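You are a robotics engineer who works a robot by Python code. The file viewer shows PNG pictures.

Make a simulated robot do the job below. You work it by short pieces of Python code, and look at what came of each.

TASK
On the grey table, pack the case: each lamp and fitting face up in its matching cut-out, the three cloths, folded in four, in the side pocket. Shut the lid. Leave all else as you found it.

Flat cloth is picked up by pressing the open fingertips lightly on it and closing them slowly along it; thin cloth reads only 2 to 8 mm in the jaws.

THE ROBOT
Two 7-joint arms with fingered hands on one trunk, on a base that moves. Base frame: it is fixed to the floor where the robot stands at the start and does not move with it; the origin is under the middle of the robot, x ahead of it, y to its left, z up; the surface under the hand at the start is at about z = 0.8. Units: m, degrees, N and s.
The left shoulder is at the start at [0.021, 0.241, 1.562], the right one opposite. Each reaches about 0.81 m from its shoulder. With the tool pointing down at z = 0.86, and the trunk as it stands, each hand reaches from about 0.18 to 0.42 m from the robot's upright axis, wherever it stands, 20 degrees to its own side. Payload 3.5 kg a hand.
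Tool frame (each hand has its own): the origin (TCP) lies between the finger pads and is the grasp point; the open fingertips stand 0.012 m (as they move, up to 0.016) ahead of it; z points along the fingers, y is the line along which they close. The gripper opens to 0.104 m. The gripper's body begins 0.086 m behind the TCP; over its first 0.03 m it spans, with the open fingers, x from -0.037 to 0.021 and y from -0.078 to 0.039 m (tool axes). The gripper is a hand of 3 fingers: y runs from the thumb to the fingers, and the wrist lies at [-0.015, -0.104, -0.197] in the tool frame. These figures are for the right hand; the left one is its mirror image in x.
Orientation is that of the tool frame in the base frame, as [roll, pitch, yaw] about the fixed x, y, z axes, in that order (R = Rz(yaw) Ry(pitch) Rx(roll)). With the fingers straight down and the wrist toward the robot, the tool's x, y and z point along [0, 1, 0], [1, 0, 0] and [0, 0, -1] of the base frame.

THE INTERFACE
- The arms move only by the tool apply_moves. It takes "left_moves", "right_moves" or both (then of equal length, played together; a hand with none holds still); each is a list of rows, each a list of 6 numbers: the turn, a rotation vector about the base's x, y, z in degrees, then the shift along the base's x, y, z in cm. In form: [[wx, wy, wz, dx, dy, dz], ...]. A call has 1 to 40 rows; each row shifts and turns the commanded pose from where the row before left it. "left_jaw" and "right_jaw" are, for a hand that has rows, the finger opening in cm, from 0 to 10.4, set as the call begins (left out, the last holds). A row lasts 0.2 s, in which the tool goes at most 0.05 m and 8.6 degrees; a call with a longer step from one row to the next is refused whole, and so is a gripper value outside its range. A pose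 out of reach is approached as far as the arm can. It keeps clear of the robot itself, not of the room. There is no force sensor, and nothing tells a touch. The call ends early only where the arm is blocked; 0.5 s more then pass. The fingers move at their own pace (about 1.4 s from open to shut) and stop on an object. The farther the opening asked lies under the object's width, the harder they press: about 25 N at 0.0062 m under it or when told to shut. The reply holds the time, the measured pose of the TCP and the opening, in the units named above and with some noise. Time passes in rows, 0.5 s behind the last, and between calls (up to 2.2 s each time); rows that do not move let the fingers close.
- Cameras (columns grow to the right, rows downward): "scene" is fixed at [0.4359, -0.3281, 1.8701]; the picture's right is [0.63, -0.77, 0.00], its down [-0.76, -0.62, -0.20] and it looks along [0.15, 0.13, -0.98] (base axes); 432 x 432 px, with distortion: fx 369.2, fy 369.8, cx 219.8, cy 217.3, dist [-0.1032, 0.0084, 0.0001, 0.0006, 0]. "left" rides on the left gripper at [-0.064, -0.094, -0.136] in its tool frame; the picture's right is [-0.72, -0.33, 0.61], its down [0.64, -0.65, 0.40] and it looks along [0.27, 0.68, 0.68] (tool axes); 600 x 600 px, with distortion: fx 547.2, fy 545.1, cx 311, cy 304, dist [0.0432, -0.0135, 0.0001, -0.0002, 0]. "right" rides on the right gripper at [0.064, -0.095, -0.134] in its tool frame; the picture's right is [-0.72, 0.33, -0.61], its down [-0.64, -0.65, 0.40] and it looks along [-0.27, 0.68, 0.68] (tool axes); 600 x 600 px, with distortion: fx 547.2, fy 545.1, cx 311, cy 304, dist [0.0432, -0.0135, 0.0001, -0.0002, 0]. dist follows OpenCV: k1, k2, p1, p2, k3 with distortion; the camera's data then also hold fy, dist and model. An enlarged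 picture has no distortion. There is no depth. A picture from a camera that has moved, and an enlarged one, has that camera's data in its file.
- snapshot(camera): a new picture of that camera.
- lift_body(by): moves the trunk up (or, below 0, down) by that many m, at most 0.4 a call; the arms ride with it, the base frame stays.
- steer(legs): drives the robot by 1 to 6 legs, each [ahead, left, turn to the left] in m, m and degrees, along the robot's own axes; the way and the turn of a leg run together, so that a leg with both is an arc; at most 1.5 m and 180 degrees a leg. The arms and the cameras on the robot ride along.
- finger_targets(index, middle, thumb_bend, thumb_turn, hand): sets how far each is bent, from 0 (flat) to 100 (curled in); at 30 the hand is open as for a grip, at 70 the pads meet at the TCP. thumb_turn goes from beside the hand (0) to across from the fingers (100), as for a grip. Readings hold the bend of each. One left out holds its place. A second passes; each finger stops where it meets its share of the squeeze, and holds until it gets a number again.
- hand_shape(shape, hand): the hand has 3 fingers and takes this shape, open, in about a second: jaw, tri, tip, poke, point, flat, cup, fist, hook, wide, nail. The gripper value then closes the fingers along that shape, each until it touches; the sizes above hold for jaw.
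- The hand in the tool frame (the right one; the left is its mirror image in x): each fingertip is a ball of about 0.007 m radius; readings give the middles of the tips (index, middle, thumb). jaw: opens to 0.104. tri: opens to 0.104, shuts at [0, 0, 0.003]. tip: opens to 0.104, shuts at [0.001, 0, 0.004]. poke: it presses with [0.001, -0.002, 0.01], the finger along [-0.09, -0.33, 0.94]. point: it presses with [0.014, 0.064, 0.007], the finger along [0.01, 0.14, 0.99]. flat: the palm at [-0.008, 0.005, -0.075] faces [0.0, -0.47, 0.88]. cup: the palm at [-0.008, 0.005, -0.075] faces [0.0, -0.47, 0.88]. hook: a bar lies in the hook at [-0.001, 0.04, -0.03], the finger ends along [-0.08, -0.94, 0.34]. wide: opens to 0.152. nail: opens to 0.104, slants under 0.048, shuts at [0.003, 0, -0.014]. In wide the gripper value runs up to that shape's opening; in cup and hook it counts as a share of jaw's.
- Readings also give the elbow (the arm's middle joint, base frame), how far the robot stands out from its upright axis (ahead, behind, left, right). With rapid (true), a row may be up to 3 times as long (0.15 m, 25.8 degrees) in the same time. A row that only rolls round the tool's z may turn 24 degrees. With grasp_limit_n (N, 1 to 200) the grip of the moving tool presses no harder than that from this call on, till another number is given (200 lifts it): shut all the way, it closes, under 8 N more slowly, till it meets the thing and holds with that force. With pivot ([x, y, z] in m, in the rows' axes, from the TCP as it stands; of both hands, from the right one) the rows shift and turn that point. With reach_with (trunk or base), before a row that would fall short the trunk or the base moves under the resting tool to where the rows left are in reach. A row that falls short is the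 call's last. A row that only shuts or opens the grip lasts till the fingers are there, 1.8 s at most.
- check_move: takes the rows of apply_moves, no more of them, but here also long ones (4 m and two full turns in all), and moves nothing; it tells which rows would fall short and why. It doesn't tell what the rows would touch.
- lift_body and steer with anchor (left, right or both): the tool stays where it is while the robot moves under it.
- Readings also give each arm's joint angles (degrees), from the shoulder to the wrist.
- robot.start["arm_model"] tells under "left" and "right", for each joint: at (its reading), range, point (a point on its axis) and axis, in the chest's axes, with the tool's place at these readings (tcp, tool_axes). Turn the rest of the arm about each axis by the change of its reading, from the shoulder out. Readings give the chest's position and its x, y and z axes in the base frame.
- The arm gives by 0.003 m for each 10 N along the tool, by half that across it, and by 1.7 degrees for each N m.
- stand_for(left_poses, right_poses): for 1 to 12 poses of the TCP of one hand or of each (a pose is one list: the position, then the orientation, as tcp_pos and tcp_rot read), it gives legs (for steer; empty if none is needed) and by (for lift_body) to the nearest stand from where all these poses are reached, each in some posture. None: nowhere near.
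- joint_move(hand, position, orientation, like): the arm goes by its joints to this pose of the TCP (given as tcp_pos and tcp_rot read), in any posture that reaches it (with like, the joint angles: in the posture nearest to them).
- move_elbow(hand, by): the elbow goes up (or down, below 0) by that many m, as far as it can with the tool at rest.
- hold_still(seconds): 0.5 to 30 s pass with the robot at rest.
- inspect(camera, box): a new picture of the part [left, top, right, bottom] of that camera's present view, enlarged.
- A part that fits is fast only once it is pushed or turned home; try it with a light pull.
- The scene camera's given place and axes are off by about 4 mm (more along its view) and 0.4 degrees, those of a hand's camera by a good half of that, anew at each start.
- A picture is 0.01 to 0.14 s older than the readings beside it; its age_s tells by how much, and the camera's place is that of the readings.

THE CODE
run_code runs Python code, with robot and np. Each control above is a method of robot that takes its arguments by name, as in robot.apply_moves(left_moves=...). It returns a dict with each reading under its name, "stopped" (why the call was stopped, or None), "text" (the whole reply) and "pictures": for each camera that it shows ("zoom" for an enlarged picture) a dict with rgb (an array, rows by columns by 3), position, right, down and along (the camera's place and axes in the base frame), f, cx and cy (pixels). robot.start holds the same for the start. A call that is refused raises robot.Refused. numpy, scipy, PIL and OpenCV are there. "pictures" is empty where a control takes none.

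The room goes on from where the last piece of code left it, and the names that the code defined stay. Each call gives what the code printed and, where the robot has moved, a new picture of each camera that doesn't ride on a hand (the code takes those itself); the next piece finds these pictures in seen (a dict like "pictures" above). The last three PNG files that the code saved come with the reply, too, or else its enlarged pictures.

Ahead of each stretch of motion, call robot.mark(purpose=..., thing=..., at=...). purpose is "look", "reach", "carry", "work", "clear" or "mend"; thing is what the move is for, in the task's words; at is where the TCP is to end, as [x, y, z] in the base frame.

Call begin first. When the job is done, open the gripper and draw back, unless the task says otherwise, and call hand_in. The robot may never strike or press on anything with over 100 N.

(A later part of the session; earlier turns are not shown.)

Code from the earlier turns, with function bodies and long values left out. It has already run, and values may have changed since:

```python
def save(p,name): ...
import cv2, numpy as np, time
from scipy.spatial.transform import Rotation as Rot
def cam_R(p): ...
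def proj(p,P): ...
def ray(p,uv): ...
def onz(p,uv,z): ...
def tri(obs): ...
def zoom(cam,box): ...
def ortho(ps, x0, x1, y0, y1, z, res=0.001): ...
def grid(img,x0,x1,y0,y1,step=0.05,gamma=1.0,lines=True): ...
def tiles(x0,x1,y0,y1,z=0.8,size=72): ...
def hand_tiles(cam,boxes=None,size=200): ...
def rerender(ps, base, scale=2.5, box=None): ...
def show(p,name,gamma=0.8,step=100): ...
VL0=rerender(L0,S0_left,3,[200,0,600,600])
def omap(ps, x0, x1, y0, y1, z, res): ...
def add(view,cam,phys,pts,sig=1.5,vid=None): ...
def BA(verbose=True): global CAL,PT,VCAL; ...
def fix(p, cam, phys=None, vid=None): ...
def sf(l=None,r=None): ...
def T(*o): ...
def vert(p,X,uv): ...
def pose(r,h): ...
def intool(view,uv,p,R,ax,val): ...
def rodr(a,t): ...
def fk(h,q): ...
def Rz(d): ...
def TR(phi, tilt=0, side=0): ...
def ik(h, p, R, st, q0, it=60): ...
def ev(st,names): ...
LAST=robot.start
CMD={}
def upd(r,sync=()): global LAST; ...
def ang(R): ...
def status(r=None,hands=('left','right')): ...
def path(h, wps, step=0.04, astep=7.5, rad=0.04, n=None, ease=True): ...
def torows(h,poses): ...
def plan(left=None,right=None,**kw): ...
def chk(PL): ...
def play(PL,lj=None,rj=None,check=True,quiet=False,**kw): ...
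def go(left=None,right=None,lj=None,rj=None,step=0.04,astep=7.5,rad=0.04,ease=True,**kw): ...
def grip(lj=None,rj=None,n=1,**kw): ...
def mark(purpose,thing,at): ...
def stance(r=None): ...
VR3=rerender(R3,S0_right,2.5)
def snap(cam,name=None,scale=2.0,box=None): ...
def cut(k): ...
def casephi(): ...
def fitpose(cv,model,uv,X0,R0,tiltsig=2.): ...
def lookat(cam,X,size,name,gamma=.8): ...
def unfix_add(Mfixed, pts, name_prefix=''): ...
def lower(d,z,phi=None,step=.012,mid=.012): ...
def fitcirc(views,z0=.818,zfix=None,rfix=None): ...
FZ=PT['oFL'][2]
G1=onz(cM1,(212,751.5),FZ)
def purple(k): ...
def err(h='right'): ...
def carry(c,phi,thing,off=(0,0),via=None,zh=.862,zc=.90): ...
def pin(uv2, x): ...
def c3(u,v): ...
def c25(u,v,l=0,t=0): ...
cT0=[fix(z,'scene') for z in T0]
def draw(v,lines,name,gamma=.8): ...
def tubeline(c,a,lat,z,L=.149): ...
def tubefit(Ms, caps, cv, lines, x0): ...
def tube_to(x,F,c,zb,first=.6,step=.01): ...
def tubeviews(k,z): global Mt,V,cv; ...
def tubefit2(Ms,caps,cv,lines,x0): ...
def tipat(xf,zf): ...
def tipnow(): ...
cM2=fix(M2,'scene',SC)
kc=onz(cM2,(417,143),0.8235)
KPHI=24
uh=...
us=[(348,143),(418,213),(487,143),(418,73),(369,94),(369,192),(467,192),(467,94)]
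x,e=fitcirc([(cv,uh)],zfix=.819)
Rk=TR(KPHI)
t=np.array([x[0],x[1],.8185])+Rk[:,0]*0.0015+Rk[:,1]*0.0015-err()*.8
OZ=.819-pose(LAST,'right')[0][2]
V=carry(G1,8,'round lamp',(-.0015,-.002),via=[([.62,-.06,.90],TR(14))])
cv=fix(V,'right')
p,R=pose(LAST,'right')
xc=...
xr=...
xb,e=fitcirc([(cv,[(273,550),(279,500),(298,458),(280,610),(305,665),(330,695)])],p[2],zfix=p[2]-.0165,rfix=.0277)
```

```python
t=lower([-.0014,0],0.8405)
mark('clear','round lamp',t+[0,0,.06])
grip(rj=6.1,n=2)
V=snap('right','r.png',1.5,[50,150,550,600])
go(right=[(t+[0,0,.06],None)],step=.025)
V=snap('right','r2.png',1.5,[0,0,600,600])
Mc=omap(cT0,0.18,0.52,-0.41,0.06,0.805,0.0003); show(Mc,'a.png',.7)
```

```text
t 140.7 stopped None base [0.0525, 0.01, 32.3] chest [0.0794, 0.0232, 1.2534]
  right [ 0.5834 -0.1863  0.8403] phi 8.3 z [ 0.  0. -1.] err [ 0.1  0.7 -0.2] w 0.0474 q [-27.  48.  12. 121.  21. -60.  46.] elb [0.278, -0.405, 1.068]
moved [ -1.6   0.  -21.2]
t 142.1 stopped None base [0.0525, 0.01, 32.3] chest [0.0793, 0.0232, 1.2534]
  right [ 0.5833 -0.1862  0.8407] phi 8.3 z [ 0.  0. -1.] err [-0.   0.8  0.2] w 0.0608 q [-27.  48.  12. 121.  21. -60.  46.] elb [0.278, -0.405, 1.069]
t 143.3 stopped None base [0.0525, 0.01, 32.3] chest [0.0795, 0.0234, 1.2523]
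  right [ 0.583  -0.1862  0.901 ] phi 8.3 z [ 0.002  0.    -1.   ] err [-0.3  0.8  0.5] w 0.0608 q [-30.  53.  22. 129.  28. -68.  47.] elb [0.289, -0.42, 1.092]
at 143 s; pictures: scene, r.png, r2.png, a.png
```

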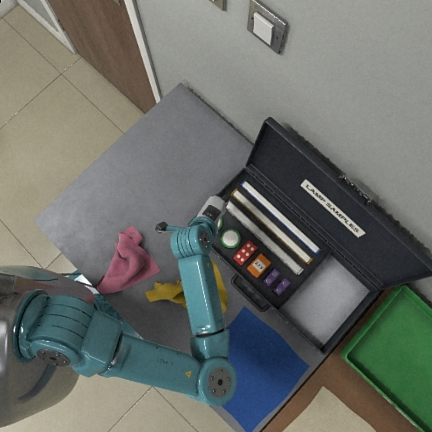

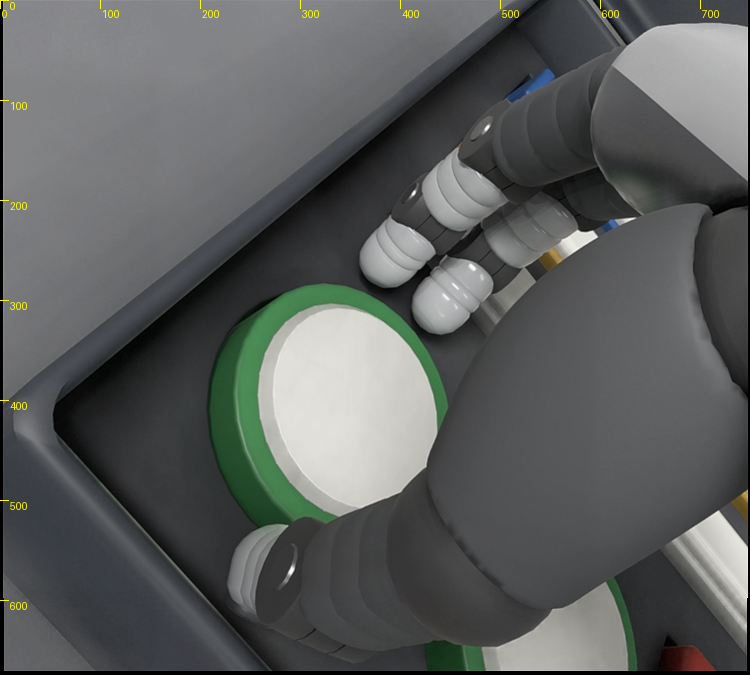

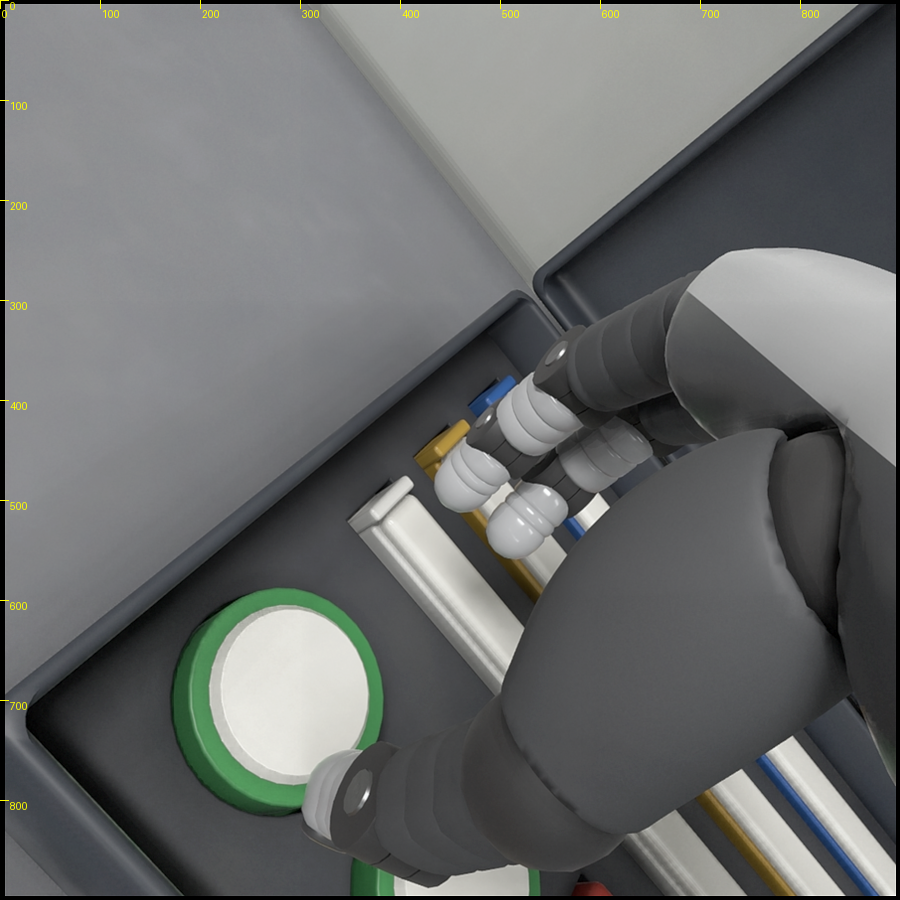

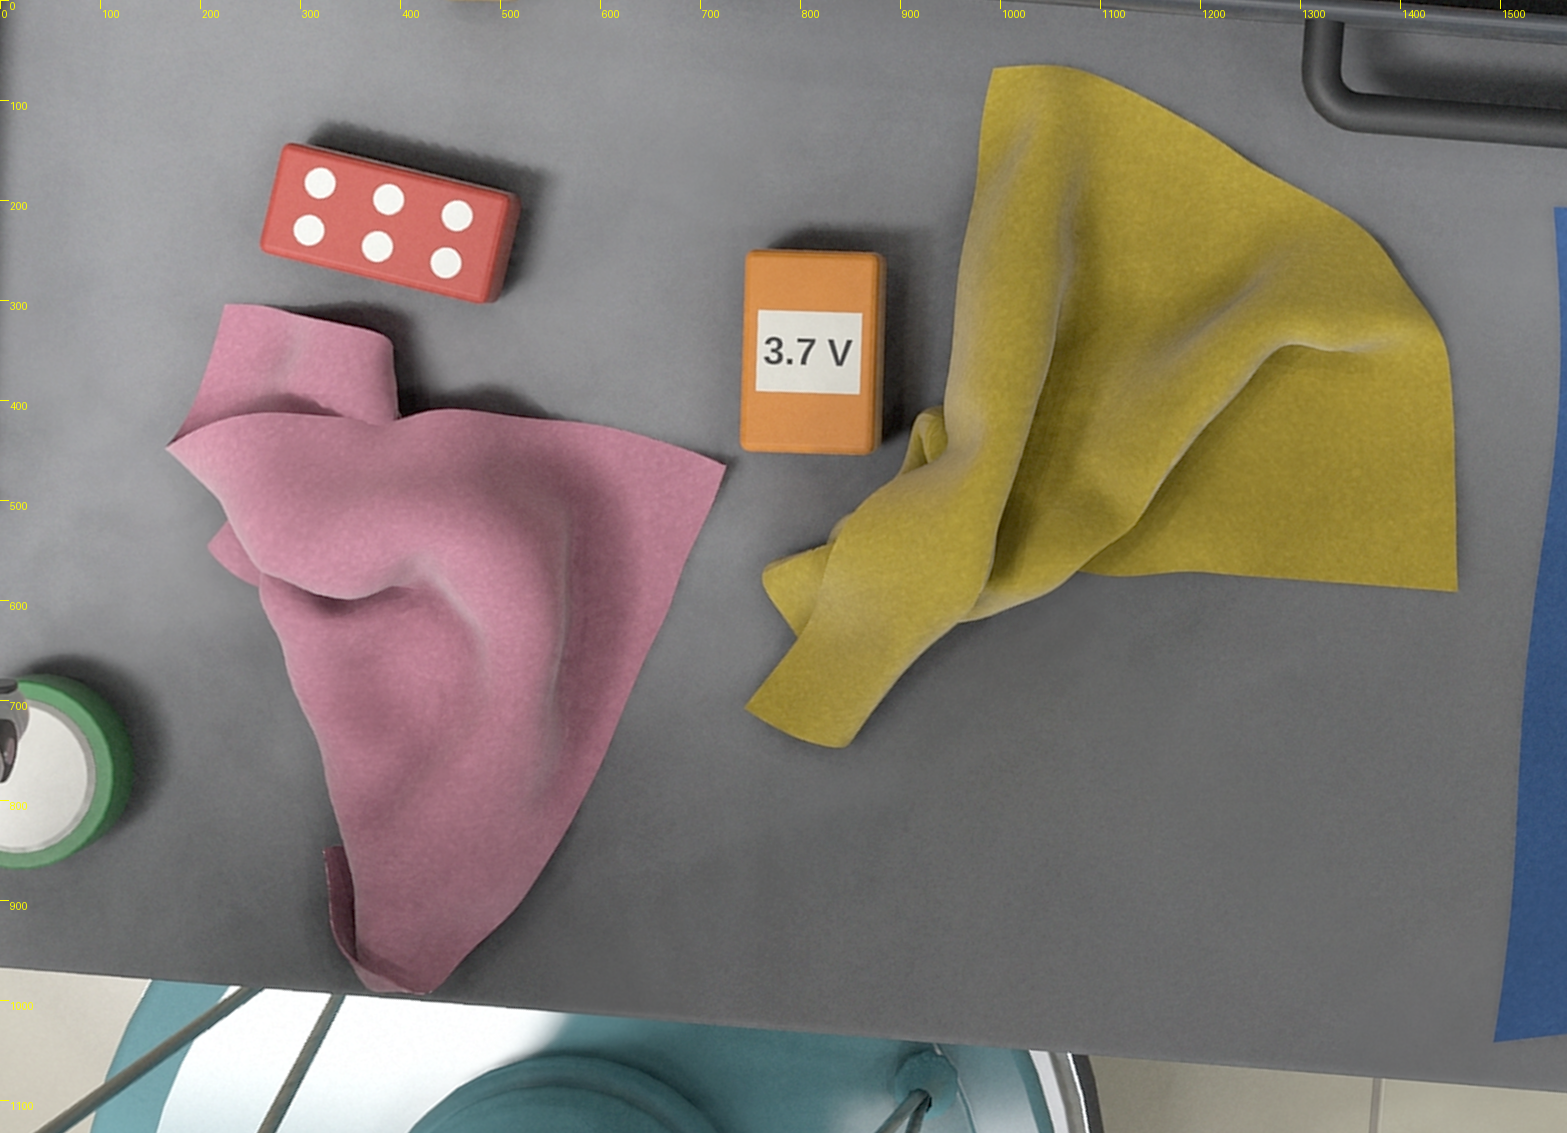

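```python
def smap(x0,x1,y0,y1,z=.803,res=.0004,name='a.png',gamma=.7,gr=0.05):
    Zt=tiles(x0,x1,y0,y1,z); M=omap([fix(q,'scene') for q in Zt],x0,x1,y0,y1,z,res)
    if name: 
        im=grid(M['rgb'],x0,x1,y0,y1,gr,gamma); im.save(name)
    return M
Mp=smap(.2,.47,-.2,.05,res=.00025)
def eul(R): return [float(v) for v in Rot.from_matrix(R).as_euler('xyz',degrees=True)]
def P6(p,R): return [float(v) for v in p]+eul(R)
Lp=[P6([.415,-.02,.812],TR(-105)),P6([.33,.15,1.08],TR(-4)),P6([.56,.14,.84],TR(-4)),P6([.30,.15,.82],TR(-4)),P6([.36,.14,.815],TR(-90))]
Rp=[P6([.37,-.14,.812],TR(-10)),P6([.33,-.07,1.08],TR(-4)),P6([.56,-.08,.84],TR(-4)),P6([.30,-.07,.82],TR(-4)),P6([.36,-.09,.815],TR(90))]
sf(Lp,Rp)
def ik2(h,p,R,b,q0,it=60):
    # b=(base x,y,heading,chest z) with the bow
    bow=np.interp(b[3],[1.252,1.382,1.5624],[5.3,1.7,.1]); off=np.interp(b[3],[1.252,1.382,1.5624],[.033,.0105,0])
    Rb=Rz(b[2])@Rot.from_euler('y',bow,degrees=True).as_matrix(); c=np.array([b[0],b[1],b[3]])+Rz(b[2])[:,0]*off
    q,e,m,pts=ik(h,Rb.T@(np.array(p)-c),Rb.T@R,(0,0,0,0),q0,it); return q,e,m,pts@Rb.T+c
for b in [(-.02,.02,-4.5,1.32),(-.04,.02,-4.5,1.30),(-.02,.02,-4.5,1.36),(0,.02,-4.5,1.36)]:
    print(b)
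    for h,PP,q0 in (('left',Lp,[0,30,-20,110,20,-70,20]),('right',Rp,[0,30,-20,110,20,-70,20])):
        o=[]
        for v in PP:
            q,e,m,pts=ik2(h,v[:3],Rot.from_euler('xyz',v[3:],degrees=True).as_matrix(),b,q0); o.append(round(m) if e<.001 else -round(e*1000))
        print(' ',h,o)
```

```text
legs: [[-0.075, 0.075, 0.0], [0.0, 0.0, -30.0]]
by: -0.1
(-0.02, 0.02, -4.5, 1.32)
  left [28, -38, 33, 26, 55]
  right [34, 0, 21, 31, 48]
(-0.04, 0.02, -4.5, 1.3)
  left [28, -20, 33, 24, 54]
  right [34, -9, 20, 31, 47]
(-0.02, 0.02, -4.5, 1.36)
  left [19, -11, 30, 36, 55]
  right [32, 6, 15, 31, 43]
(0, 0.02, -4.5, 1.36)
  left [25, -36, 32, 34, 57]
  right [33, 7, 20, 31, 46]
at 143 s; pictures: scene, a.png
```

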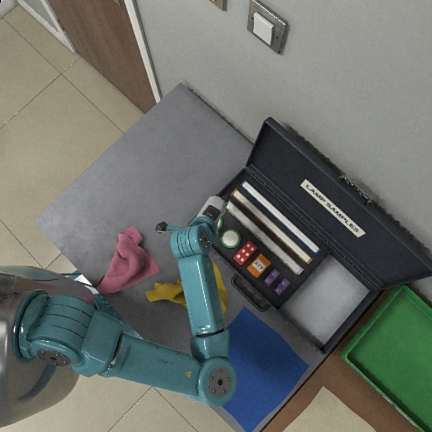

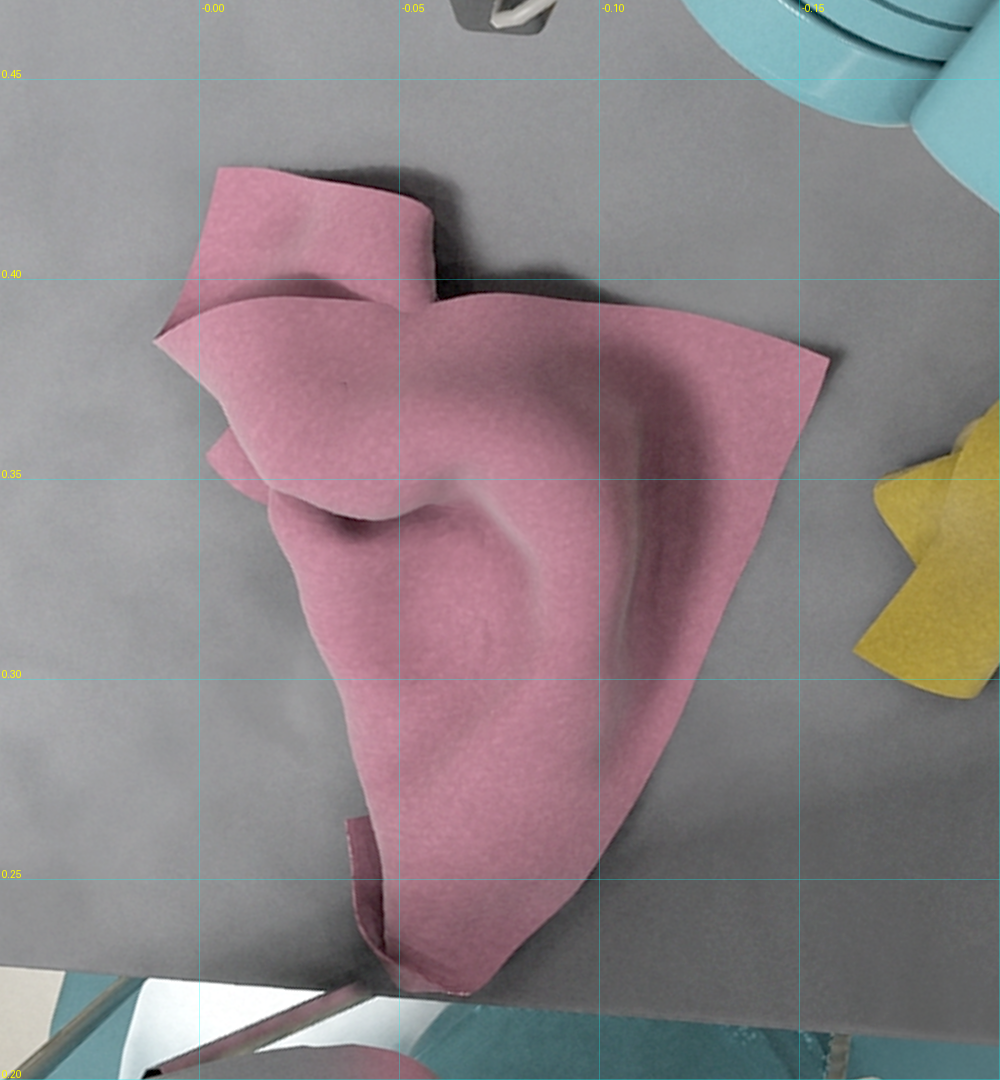

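```python
cL=fix(VL0,'left',vid='L0'); c3v=fix(VR3,'right',vid='R3')
print('D',T((Mp,(218,168)),(cL,(736,1183)),(c3v,(30,1196))))
print('flap right',T((Mp,(430,207)),(c3v,(336,1345))))
print('fold tip',T((Mp,(154,341)),(cL,(748,1312))))
print('small',T((Mp,(206,456)),(cL,(852,1397))))
print('A',onz(Mp,(830,359),.803))
for b in [(-.04,.02,-4.5,1.36),(-.02,.02,-4.5,1.40)]:
  for x,tl,ph in [(.33,0,0),(.40,0,0),(.40,25,0),(.36,0,25),(.36,25,20)]:
    o=[]
    for h,y,s in (('left',.15,-1),('right',-.07,1)):
        q,e,m,pts=ik2(h,[x,y,1.08],TR(-4+s*ph,tl),b,[0,30,-20,110,20,-70,20]); o.append((round(m) if e<.001 else -round(e*1000),q.round(),pts[3].round(2)))
    print(b,x,tl,ph,o[0],o[1][0])
```

```text
D (array([ 0.4278, -0.0062,  0.8035]), array([1.3, 1.2, 0.6]))
flap right (array([ 0.4194, -0.0588,  0.8096]), array([1.3, 1.3]))
fold tip (array([0.3854, 0.006 , 0.8194]), array([0.2, 0.2]))
small (array([ 0.3561, -0.0027,  0.8062]), array([0.1, 0.1]))
A [ 0.3801 -0.1576  0.803 ]
(-0.04, 0.02, -4.5, 1.36) 0.33 0 0 (2, array([  23.,   30.,  -38.,  142.,   13., -110.,   51.]), array([0.14, 0.38, 1.12])) 5
(-0.04, 0.02, -4.5, 1.36) 0.4 0 0 (13, array([  32.,   31.,  -38.,  128.,   19., -102.,   49.]), array([0.18, 0.38, 1.14])) 9
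(-0.04, 0.02, -4.5, 1.36) 0.4 25 0 (7, array([  2.,  18., -26., 137., -16., -75.,  32.]), array([0.04, 0.34, 1.07])) 20
(-0.04, 0.02, -4.5, 1.36) 0.36 0 25 (10, array([ 29.,  42., -36., 134.,  36., -87.,  33.]), array([0.15, 0.44, 1.16])) 19
(-0.04, 0.02, -4.5, 1.36) 0.36 25 20 (1, array([ -5.,  32., -18., 143.,   9., -62.,  23.]), array([0.02, 0.41, 1.1 ])) 9
(-0.02, 0.02, -4.5, 1.4) 0.33 0 0 (3, array([   4.,   19.,  -29.,  141.,   -2., -103.,   33.]), array([0.07, 0.34, 1.11])) 13
(-0.02, 0.02, -4.5, 1.4) 0.4 0 0 (16, array([ 18.,  24., -31., 128.,   8., -98.,  39.]), array([0.14, 0.36, 1.14])) 15
(-0.02, 0.02, -4.5, 1.4) 0.4 25 0 (10, array([ -6.,  18., -26., 134., -21., -66.,  35.]), array([0.02, 0.34, 1.11])) 22
(-0.02, 0.02, -4.5, 1.4) 0.36 0 25 (10, array([ 16.,  38., -32., 134.,  28., -85.,  27.]), array([0.13, 0.42, 1.17])) 19
(-0.02, 0.02, -4.5, 1.4) 0.36 25 20 (5, array([-14.,  32., -19., 139.,   4., -52.,  23.]), array([-0.  ,  0.41,  1.14])) 12
at 143 s; pictures: none, as the robot has not moved
```

```python
def basepose(r=None):
    r=r or LAST; c=np.array(r['chest position']); a=np.array(r['chest axes'])[0]; h=np.degrees(np.arctan2(a[1],a[0]))
    off=np.interp(c[2],[1.252,1.382,1.5624],[.033,.0105,0]); b=c-Rz(h)[:,0]*off
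    return b[0],b[1],h,c[2]
def drive(x,y,hd,anchor=None):
    bx,by,h,_=basepose(); th=hd-h; d=Rz(-h-th/2)@np.array([x-bx,y-by,0]); d/=np.sinc(np.radians(th)/2/np.pi)
    kw=dict(anchor=anchor) if anchor else {}
    r=upd(robot.steer(legs=[[float(d[0]),float(d[1]),float(th)]],**kw),('left','right')); status(); print('base',np.round(basepose(),3)); return r
mark('reach','pink cloth',[.37,-.14,.812])
drive(-.04,.02,-4.5,'right')
r=upd(robot.lift_body(by=0.07,anchor='both'),('left','right')); status(); print(basepose(),r['chest axes'])
```

```text
t 149.0 stopped None base [-0.043, 0.0234, -5.3] chest [-0.0085, 0.0183, 1.2526]
  left [0.2825 0.3232 0.9494] phi -67.4 z [-0.001 -0.002 -1.   ] err [0. 0. 0.] w 0.1037 q [ 23. 104. -50. 130. 115. -28. -55.] elb [0.062, 0.553, 1.303]
  right [ 0.5797 -0.1914  0.9006] phi 7.2 z [-0.     0.003 -1.   ] err [0. 0. 0.] w 0.0608 q [ 52.  15. -37.  69.  27. -66.  16.] elb [0.214, -0.307, 1.065]
base [-0.041  0.021 -5.094  1.253]
t 150.7 stopped None base [-0.0429, 0.0233, -5.3] chest [-0.0225, 0.019, 1.3227]
  left [0.2826 0.3229 0.9487] phi -67.3 z [-0.002 -0.001 -1.   ] err [0. 0. 0.] w 0.1037 q [ 16.  90. -52. 120. 104. -28. -54.] elb [0.067, 0.555, 1.306]
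  right [ 0.58   -0.1914  0.8997] phi 7.2 z [-0.001  0.005 -1.   ] err [0. 0. 0.] w 0.0608 q [ 50.  10. -38.  50.  27. -51.  11.] elb [0.207, -0.279, 1.134]
(np.float64(-0.043181565119086246), np.float64(0.020842335280063382), np.float64(-5.090530679919143), np.float64(1.3227)) [[0.9946, -0.0886, -0.0532], [0.0887, 0.9961, 0.0], [0.053, -0.0047, 0.9986]]
at 151 s; pictures: scene
```

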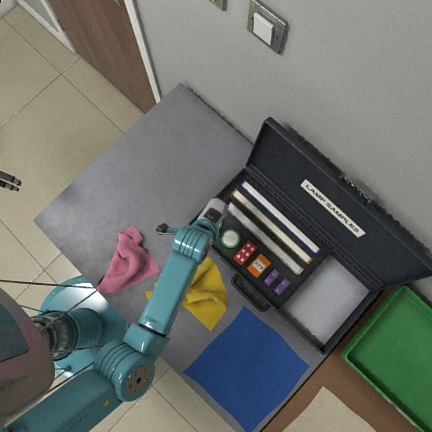

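```python
def u2(phi): return np.array([np.cos(np.radians(phi)),np.sin(np.radians(phi)),0])
RA=TR(-18,2); tA=np.array([.385,-.140,.8125])-u2(-18)*.029
RD=TR(-97,2); tD=np.array([.4135,-.014,.8115])
print(tA,tD)
mark('reach','pink cloth',tA)
PL=plan(left=[(tD+[-.02,.10,.09],TR(-90,2)),(tD+[0,0,.04],RD)],right=[(tA+[.10,-.02,.085],TR(-8,2)),(tA+[0,0,.04],RA)])
print(chk(PL))
play(PL,lj=3.0,rj=3.4,grasp_limit_n=25)
VRr=snap('right','r.png',2,[50,150,550,600]); VLl=snap('left','l.png',2,[50,150,550,600])
print(LAST['left_fingertips'],LAST['right_fingertips'])
```

```text
[ 0.3574 -0.131   0.8125] [ 0.4135 -0.014   0.8115]
every row is in reach
left fingertips at the last pose, as now bent (base frame): [[0.4, -0.071, 0.851], [0.417, -0.074, 0.85], [0.421, 0.044, 0.848]]
right fingertips at the last pose, as now bent (base frame): [[0.396, -0.138, 0.85], [0.389, -0.153, 0.85], [0.321, -0.119, 0.849]]
t 153.2 stopped None base [-0.0429, 0.0233, -5.3] chest [-0.0227, 0.0188, 1.323]
  left [ 0.4137 -0.0145  0.8526] phi -97.1 z [-0.005 -0.036 -0.999] err [ 0.2 -0.5  1.1] w 0.0291 q [ 47.  12. -61.  60.  79. -58. -65.] elb [0.239, 0.274, 1.115]
  right [ 0.3569 -0.1318  0.8534] phi -18.1 z [ 0.038 -0.012 -0.999] err [-0.5 -0.8  0.9] w 0.031 q [ 10.  15. -43. 104. -18. -78.  59.] elb [0.027, -0.284, 1.03]
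[[-0.0059, 0.0221, 0.004], [0.0109, 0.0219, 0.0038], [0.0002, -0.0229, 0.003]] [[0.0062, 0.0241, 0.0033], [-0.0113, 0.0248, 0.0036], [-0.0007, -0.0248, 0.0039]]
at 153 s; pictures: scene, r.png, l.png
```

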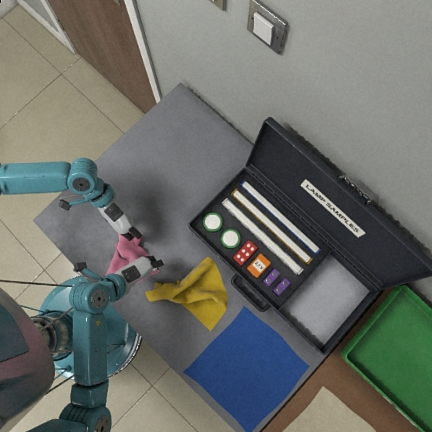

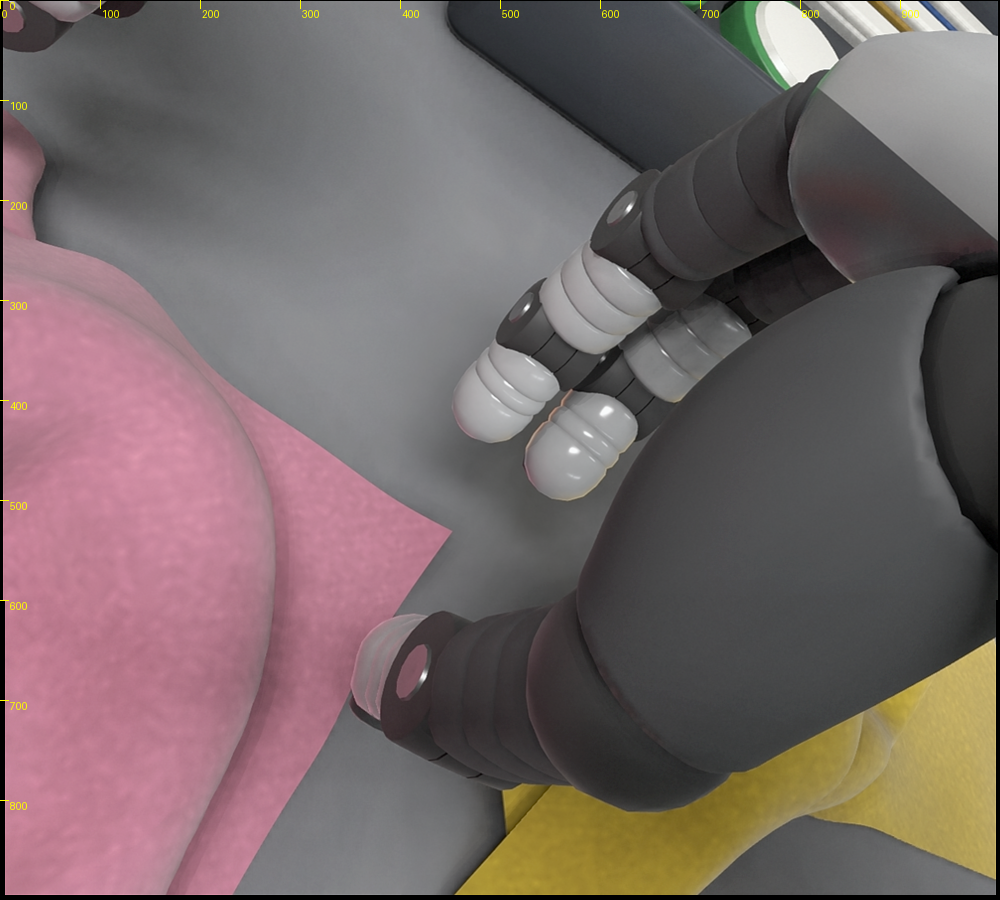

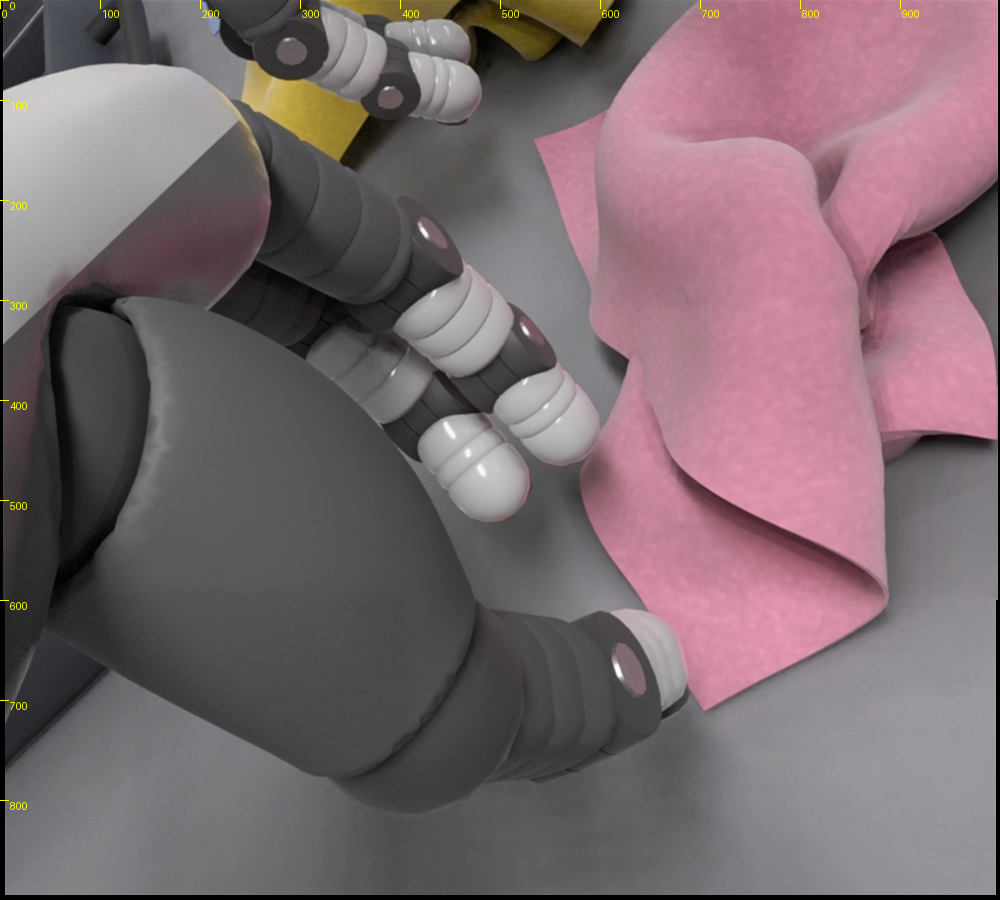

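```python
unfix_add(Mp,dict(pA=(830,359),pD=(218,168)))
add(VLl,'left',VLl,dict(pD=(705,711),pA=(535,139)),vid='L1'); add(VRr,'right',VRr,dict(pA=(452,531)),vid='R11')
BA(); print(PT['pA'],PT['pD'],PT['cFL'])
def tips(h,r=None):
    r=r or LAST; p,R=pose(r,h); return np.array(r[h+'_fingertips'])@R.T+p
def zerr(h): return (pose(LAST,h)[0]-CMD[h][0])[2]*1000
go(left=[(tD+[0,0,.012],None),(tD+[0,0,.003],None)],right=[(tA+[0,0,.012],None),(tA+[0,0,.003],None)],step=.015)
print(tips('left'),tips('right'))
go(left=[(tD+[0,0,-.002],None)],right=[(tA+[0,0,-.002],None)],step=.002)
print(tips('left'),tips('right'))
VRr=snap('right','r.png',2,[50,150,550,600]); VLl=snap('left','l.png',2,[50,150,550,600])
```

```text
rms 0.3080952110457042 worst [('wFL', 'left', 'L0', array([-0.2, -1.2])), ('wNL', 'left', 'L0', array([-0.6,  1. ])), ('rNR', 'right', 'R0', array([0.3, 0.9])), ('wFL', 'right', 'R8', array([-0.9,  0.5])), ('gNR', 'scene', None, array([-0.1, -0.9]))]
scene [-0.3055 -0.579  -5.0137] [0.3025 0.3269 0.1138]
left [-0.958  -1.595   0.0607] [ 0.2547 -0.1011  0.063 ]
right [0.4208 0.0272 4.1866] [-0.0761  0.058   0.0655]
sd mm [0.5903 0.5874 2.0495]
[ 0.3802 -0.158   0.8064] [ 0.428  -0.0042  0.8021] [ 0.4576 -0.4067  0.8022]
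t 154.4 stopped None base [-0.0429, 0.0233, -5.3] chest [-0.0226, 0.019, 1.323]
  left [ 0.4134 -0.0141  0.8155] phi -97.0 z [-0.005 -0.038 -0.999] err [-0.1 -0.1  1. ] w 0.0291 q [ 46.   8. -60.  49.  80. -56. -73.] elb [0.234, 0.253, 1.109]
  right [ 0.3578 -0.1317  0.8161] phi -18.1 z [ 0.036 -0.012 -0.999] err [ 0.4 -0.7  0.6] w 0.031 q [  9.  14. -43.  97. -20. -71.  62.] elb [0.024, -0.279, 1.028]
[[ 0.4048 -0.0355  0.8124]
 [ 0.4215 -0.0373  0.8125]
 [ 0.4164  0.0085  0.8116]] [[ 0.3827 -0.1333  0.8137]
 [ 0.378  -0.1502  0.8135]
 [ 0.3342 -0.1247  0.8113]]
t 155.4 stopped None base [-0.0429, 0.0233, -5.3] chest [-0.0235, 0.0192, 1.3232]
  left [ 0.4138 -0.0146  0.813 ] phi -97.0 z [-0.003 -0.038 -0.999] err [ 0.3 -0.6  3.5] w 0.0294 q [ 46.   7. -60.  48.  81. -56. -74.] elb [0.234, 0.25, 1.109]
  right [ 0.3575 -0.1314  0.8136] phi -18.1 z [ 0.036 -0.012 -0.999] err [ 0.1 -0.4  3.1] w 0.031 q [  9.  14. -43.  96. -20. -71.  62.] elb [0.024, -0.278, 1.028]
[[ 0.4052 -0.036   0.8098]
 [ 0.4219 -0.0378  0.8101]
 [ 0.4168  0.008   0.8091]] [[ 0.3824 -0.133   0.8112]
 [ 0.3777 -0.1499  0.811 ]
 [ 0.3333 -0.1244  0.8092]]
at 155 s; pictures: scene, r.png, l.png
```

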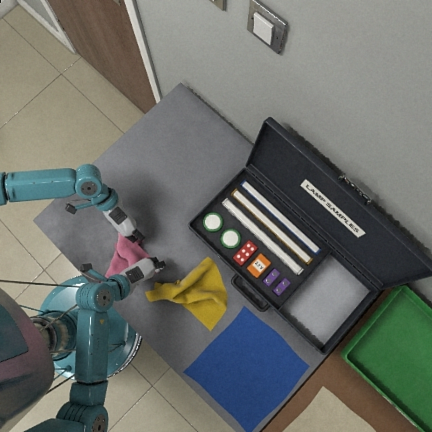

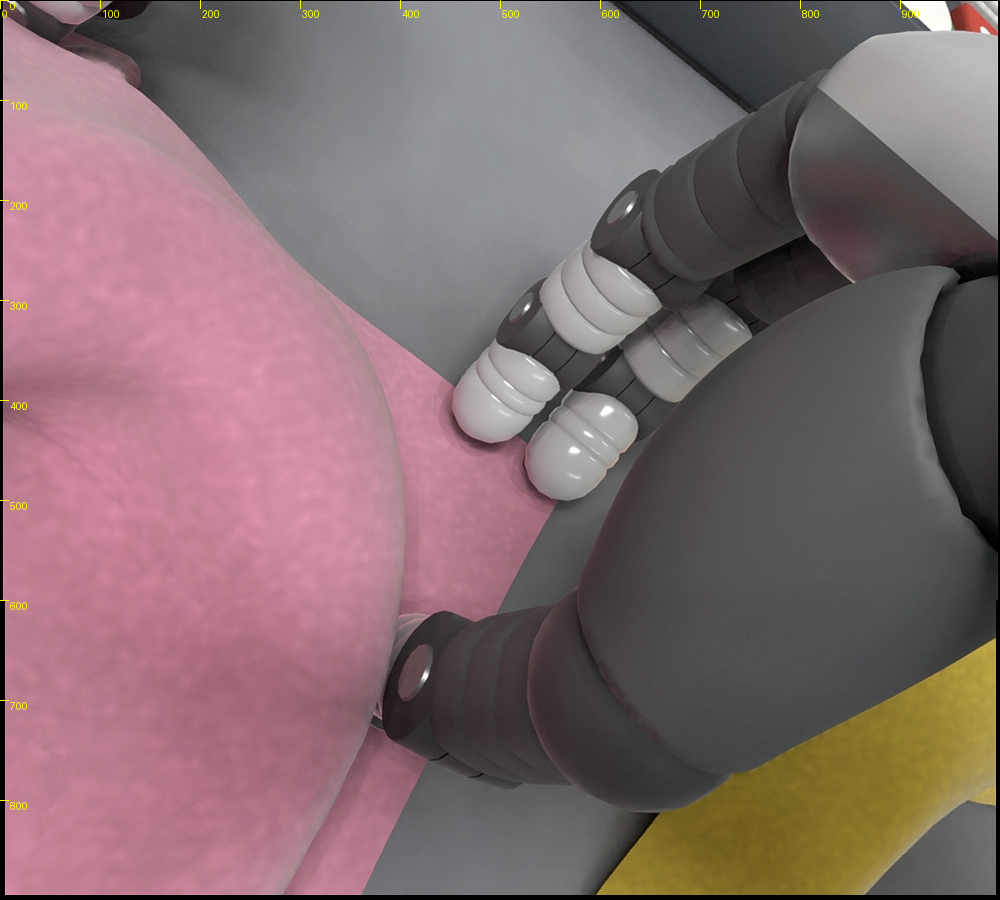

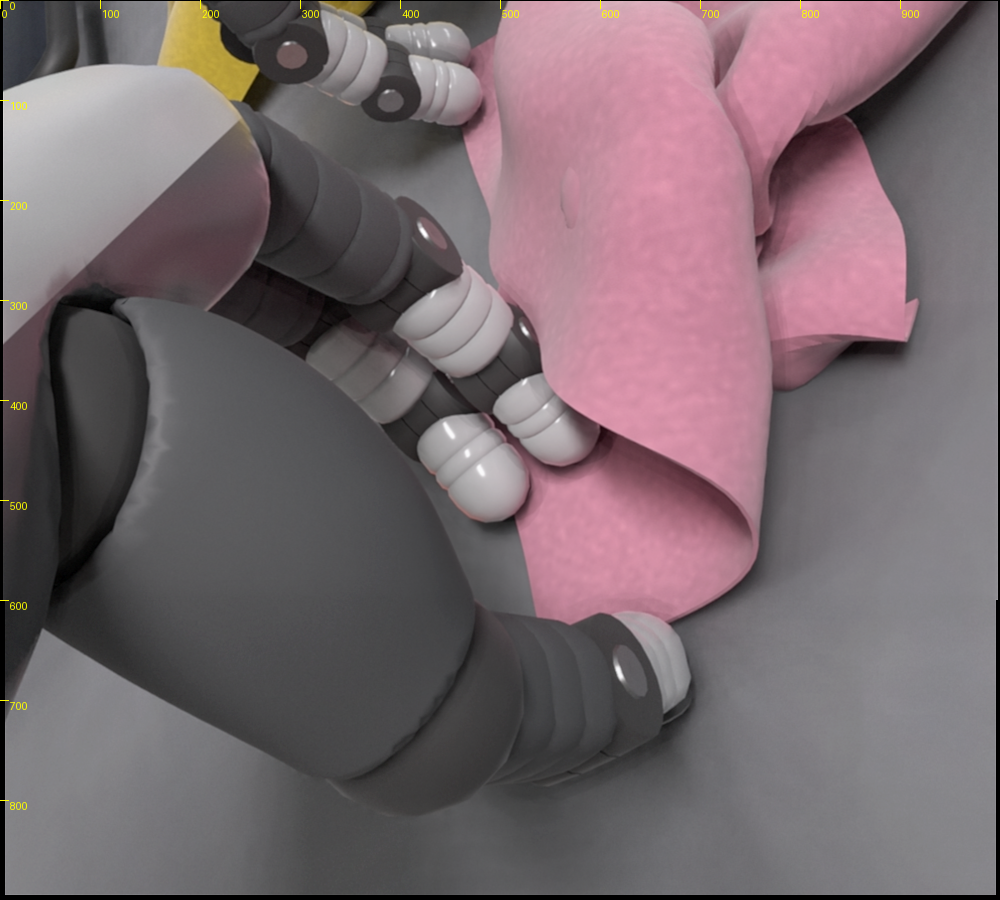

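```python
mark('work','pink cloth',CMD['right'][0])
pl,Rl=CMD['left']; pr,Rr=CMD['right']
RA=TR(-18,0)
play({'left':[(pl+[0,0,.001],Rl)]*5,'right':[(pr+[0,0,.0005],RA)]*5},lj=0,rj=0,check=False)
print(LAST['left_fingertips'],LAST['right_fingertips'])
VRr=snap('right','r.png',2,[50,150,550,600]); VLl=snap('left','l.png',2,[50,150,550,600])
```

```text
t 156.8 stopped None base [-0.0429, 0.0233, -5.3] chest [-0.0232, 0.0193, 1.323]
  left [ 0.4138 -0.0137  0.8133] phi -97.0 z [-0.003 -0.037 -0.999] err [0.3 0.3 2.8] w 0.0 q [ 46.   7. -60.  48.  80. -56. -74.] elb [0.234, 0.251, 1.109]
  right [ 0.3569 -0.1312  0.8133] phi -18.1 z [ 0.001 -0.004 -1.   ] err [-0.5 -0.2  2.3] w 0.0 q [ 10.  14. -44.  96. -17. -72.  61.] elb [0.03, -0.281, 1.03]
[[-0.0059, 0.0011, 0.003], [0.0101, 0.0024, 0.0039], [-0.0002, -0.0101, 0.0034]] [[0.0065, 0.0033, 0.004], [-0.0112, 0.0022, 0.0051], [0.0001, -0.0087, 0.0042]]
at 158 s; pictures: scene, r.png, l.png
```

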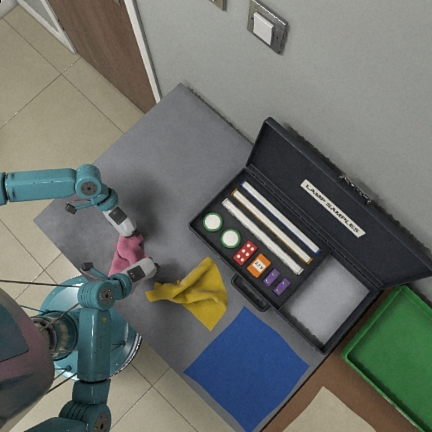

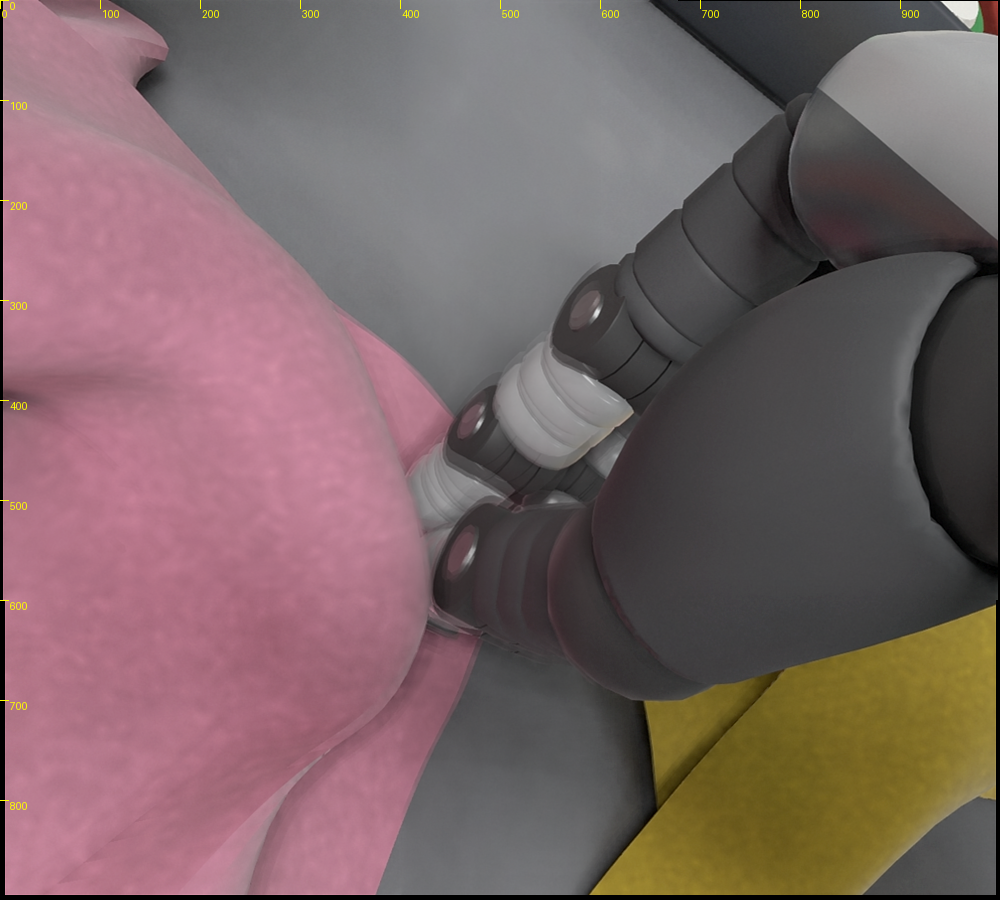

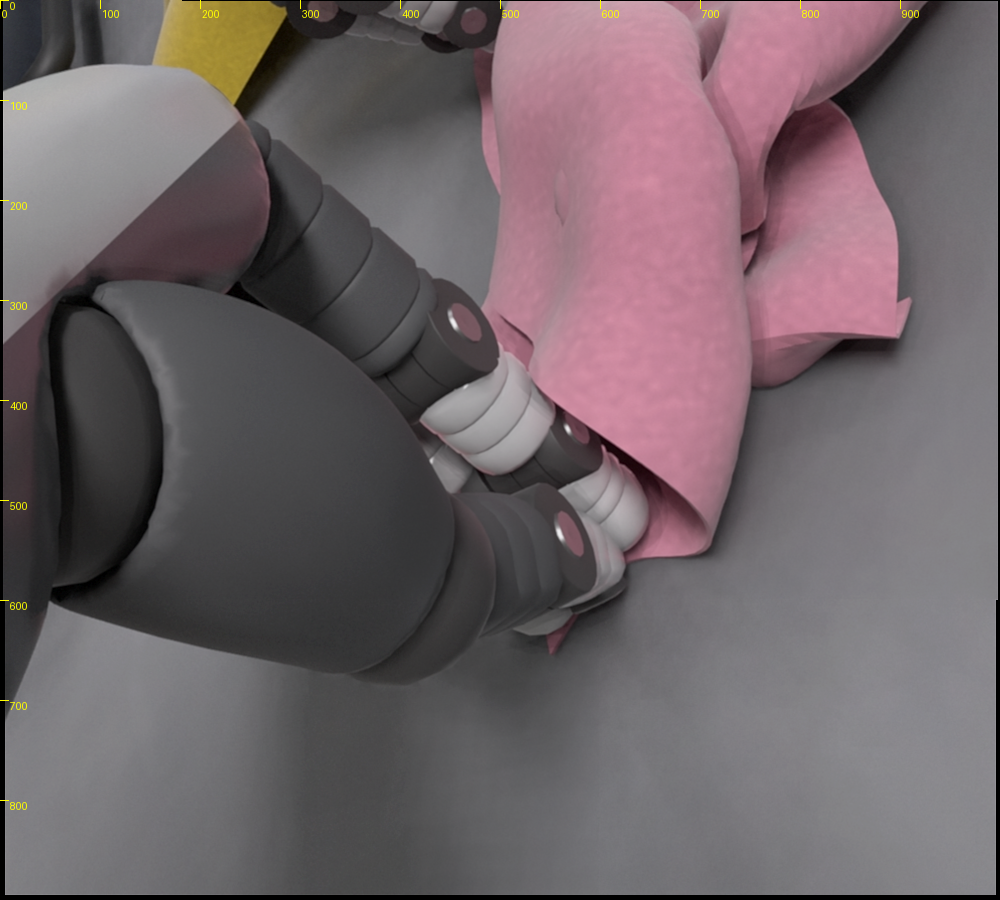

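```python
pl,Rl=CMD['left']; pr,Rr=CMD['right']
go(left=[(pl+[0,0,.025],None)],right=[(pr+[0,0,.025],None)],step=.01)
print(LAST['left_fingertips'],LAST['right_fingertips'])
VRr=snap('right','r.png',2,[50,150,550,600]); VLl=snap('left','l.png',2,[50,150,550,600])
Mp2=smap(.2,.47,-.2,.05,res=.0003)
```

```text
t 159.0 stopped None base [-0.0429, 0.0233, -5.3] chest [-0.0224, 0.019, 1.3222]
  left [ 0.4137 -0.014   0.836 ] phi -97.0 z [-0.003 -0.037 -0.999] err [0.2 0.  0.5] w 0.0 q [ 47.  11. -63.  56.  81. -56. -68.] elb [0.239, 0.268, 1.114]
  right [ 0.3573 -0.1323  0.8365] phi -18.1 z [ 0.001 -0.004 -1.   ] err [-0.1 -1.3  0.5] w 0.0 q [ 11.  14. -43. 101. -16. -77.  59.] elb [0.031, -0.284, 1.03]
[[-0.006, 0.0048, 0.0055], [0.0103, 0.001, 0.003], [-0.0003, -0.0032, 0.0035]] [[0.0075, 0.0007, 0.0037], [-0.009, 0.001, 0.0037], [-0.0005, -0.0079, 0.0032]]
at 164 s; pictures: scene, r.png, l.png, a.png
```

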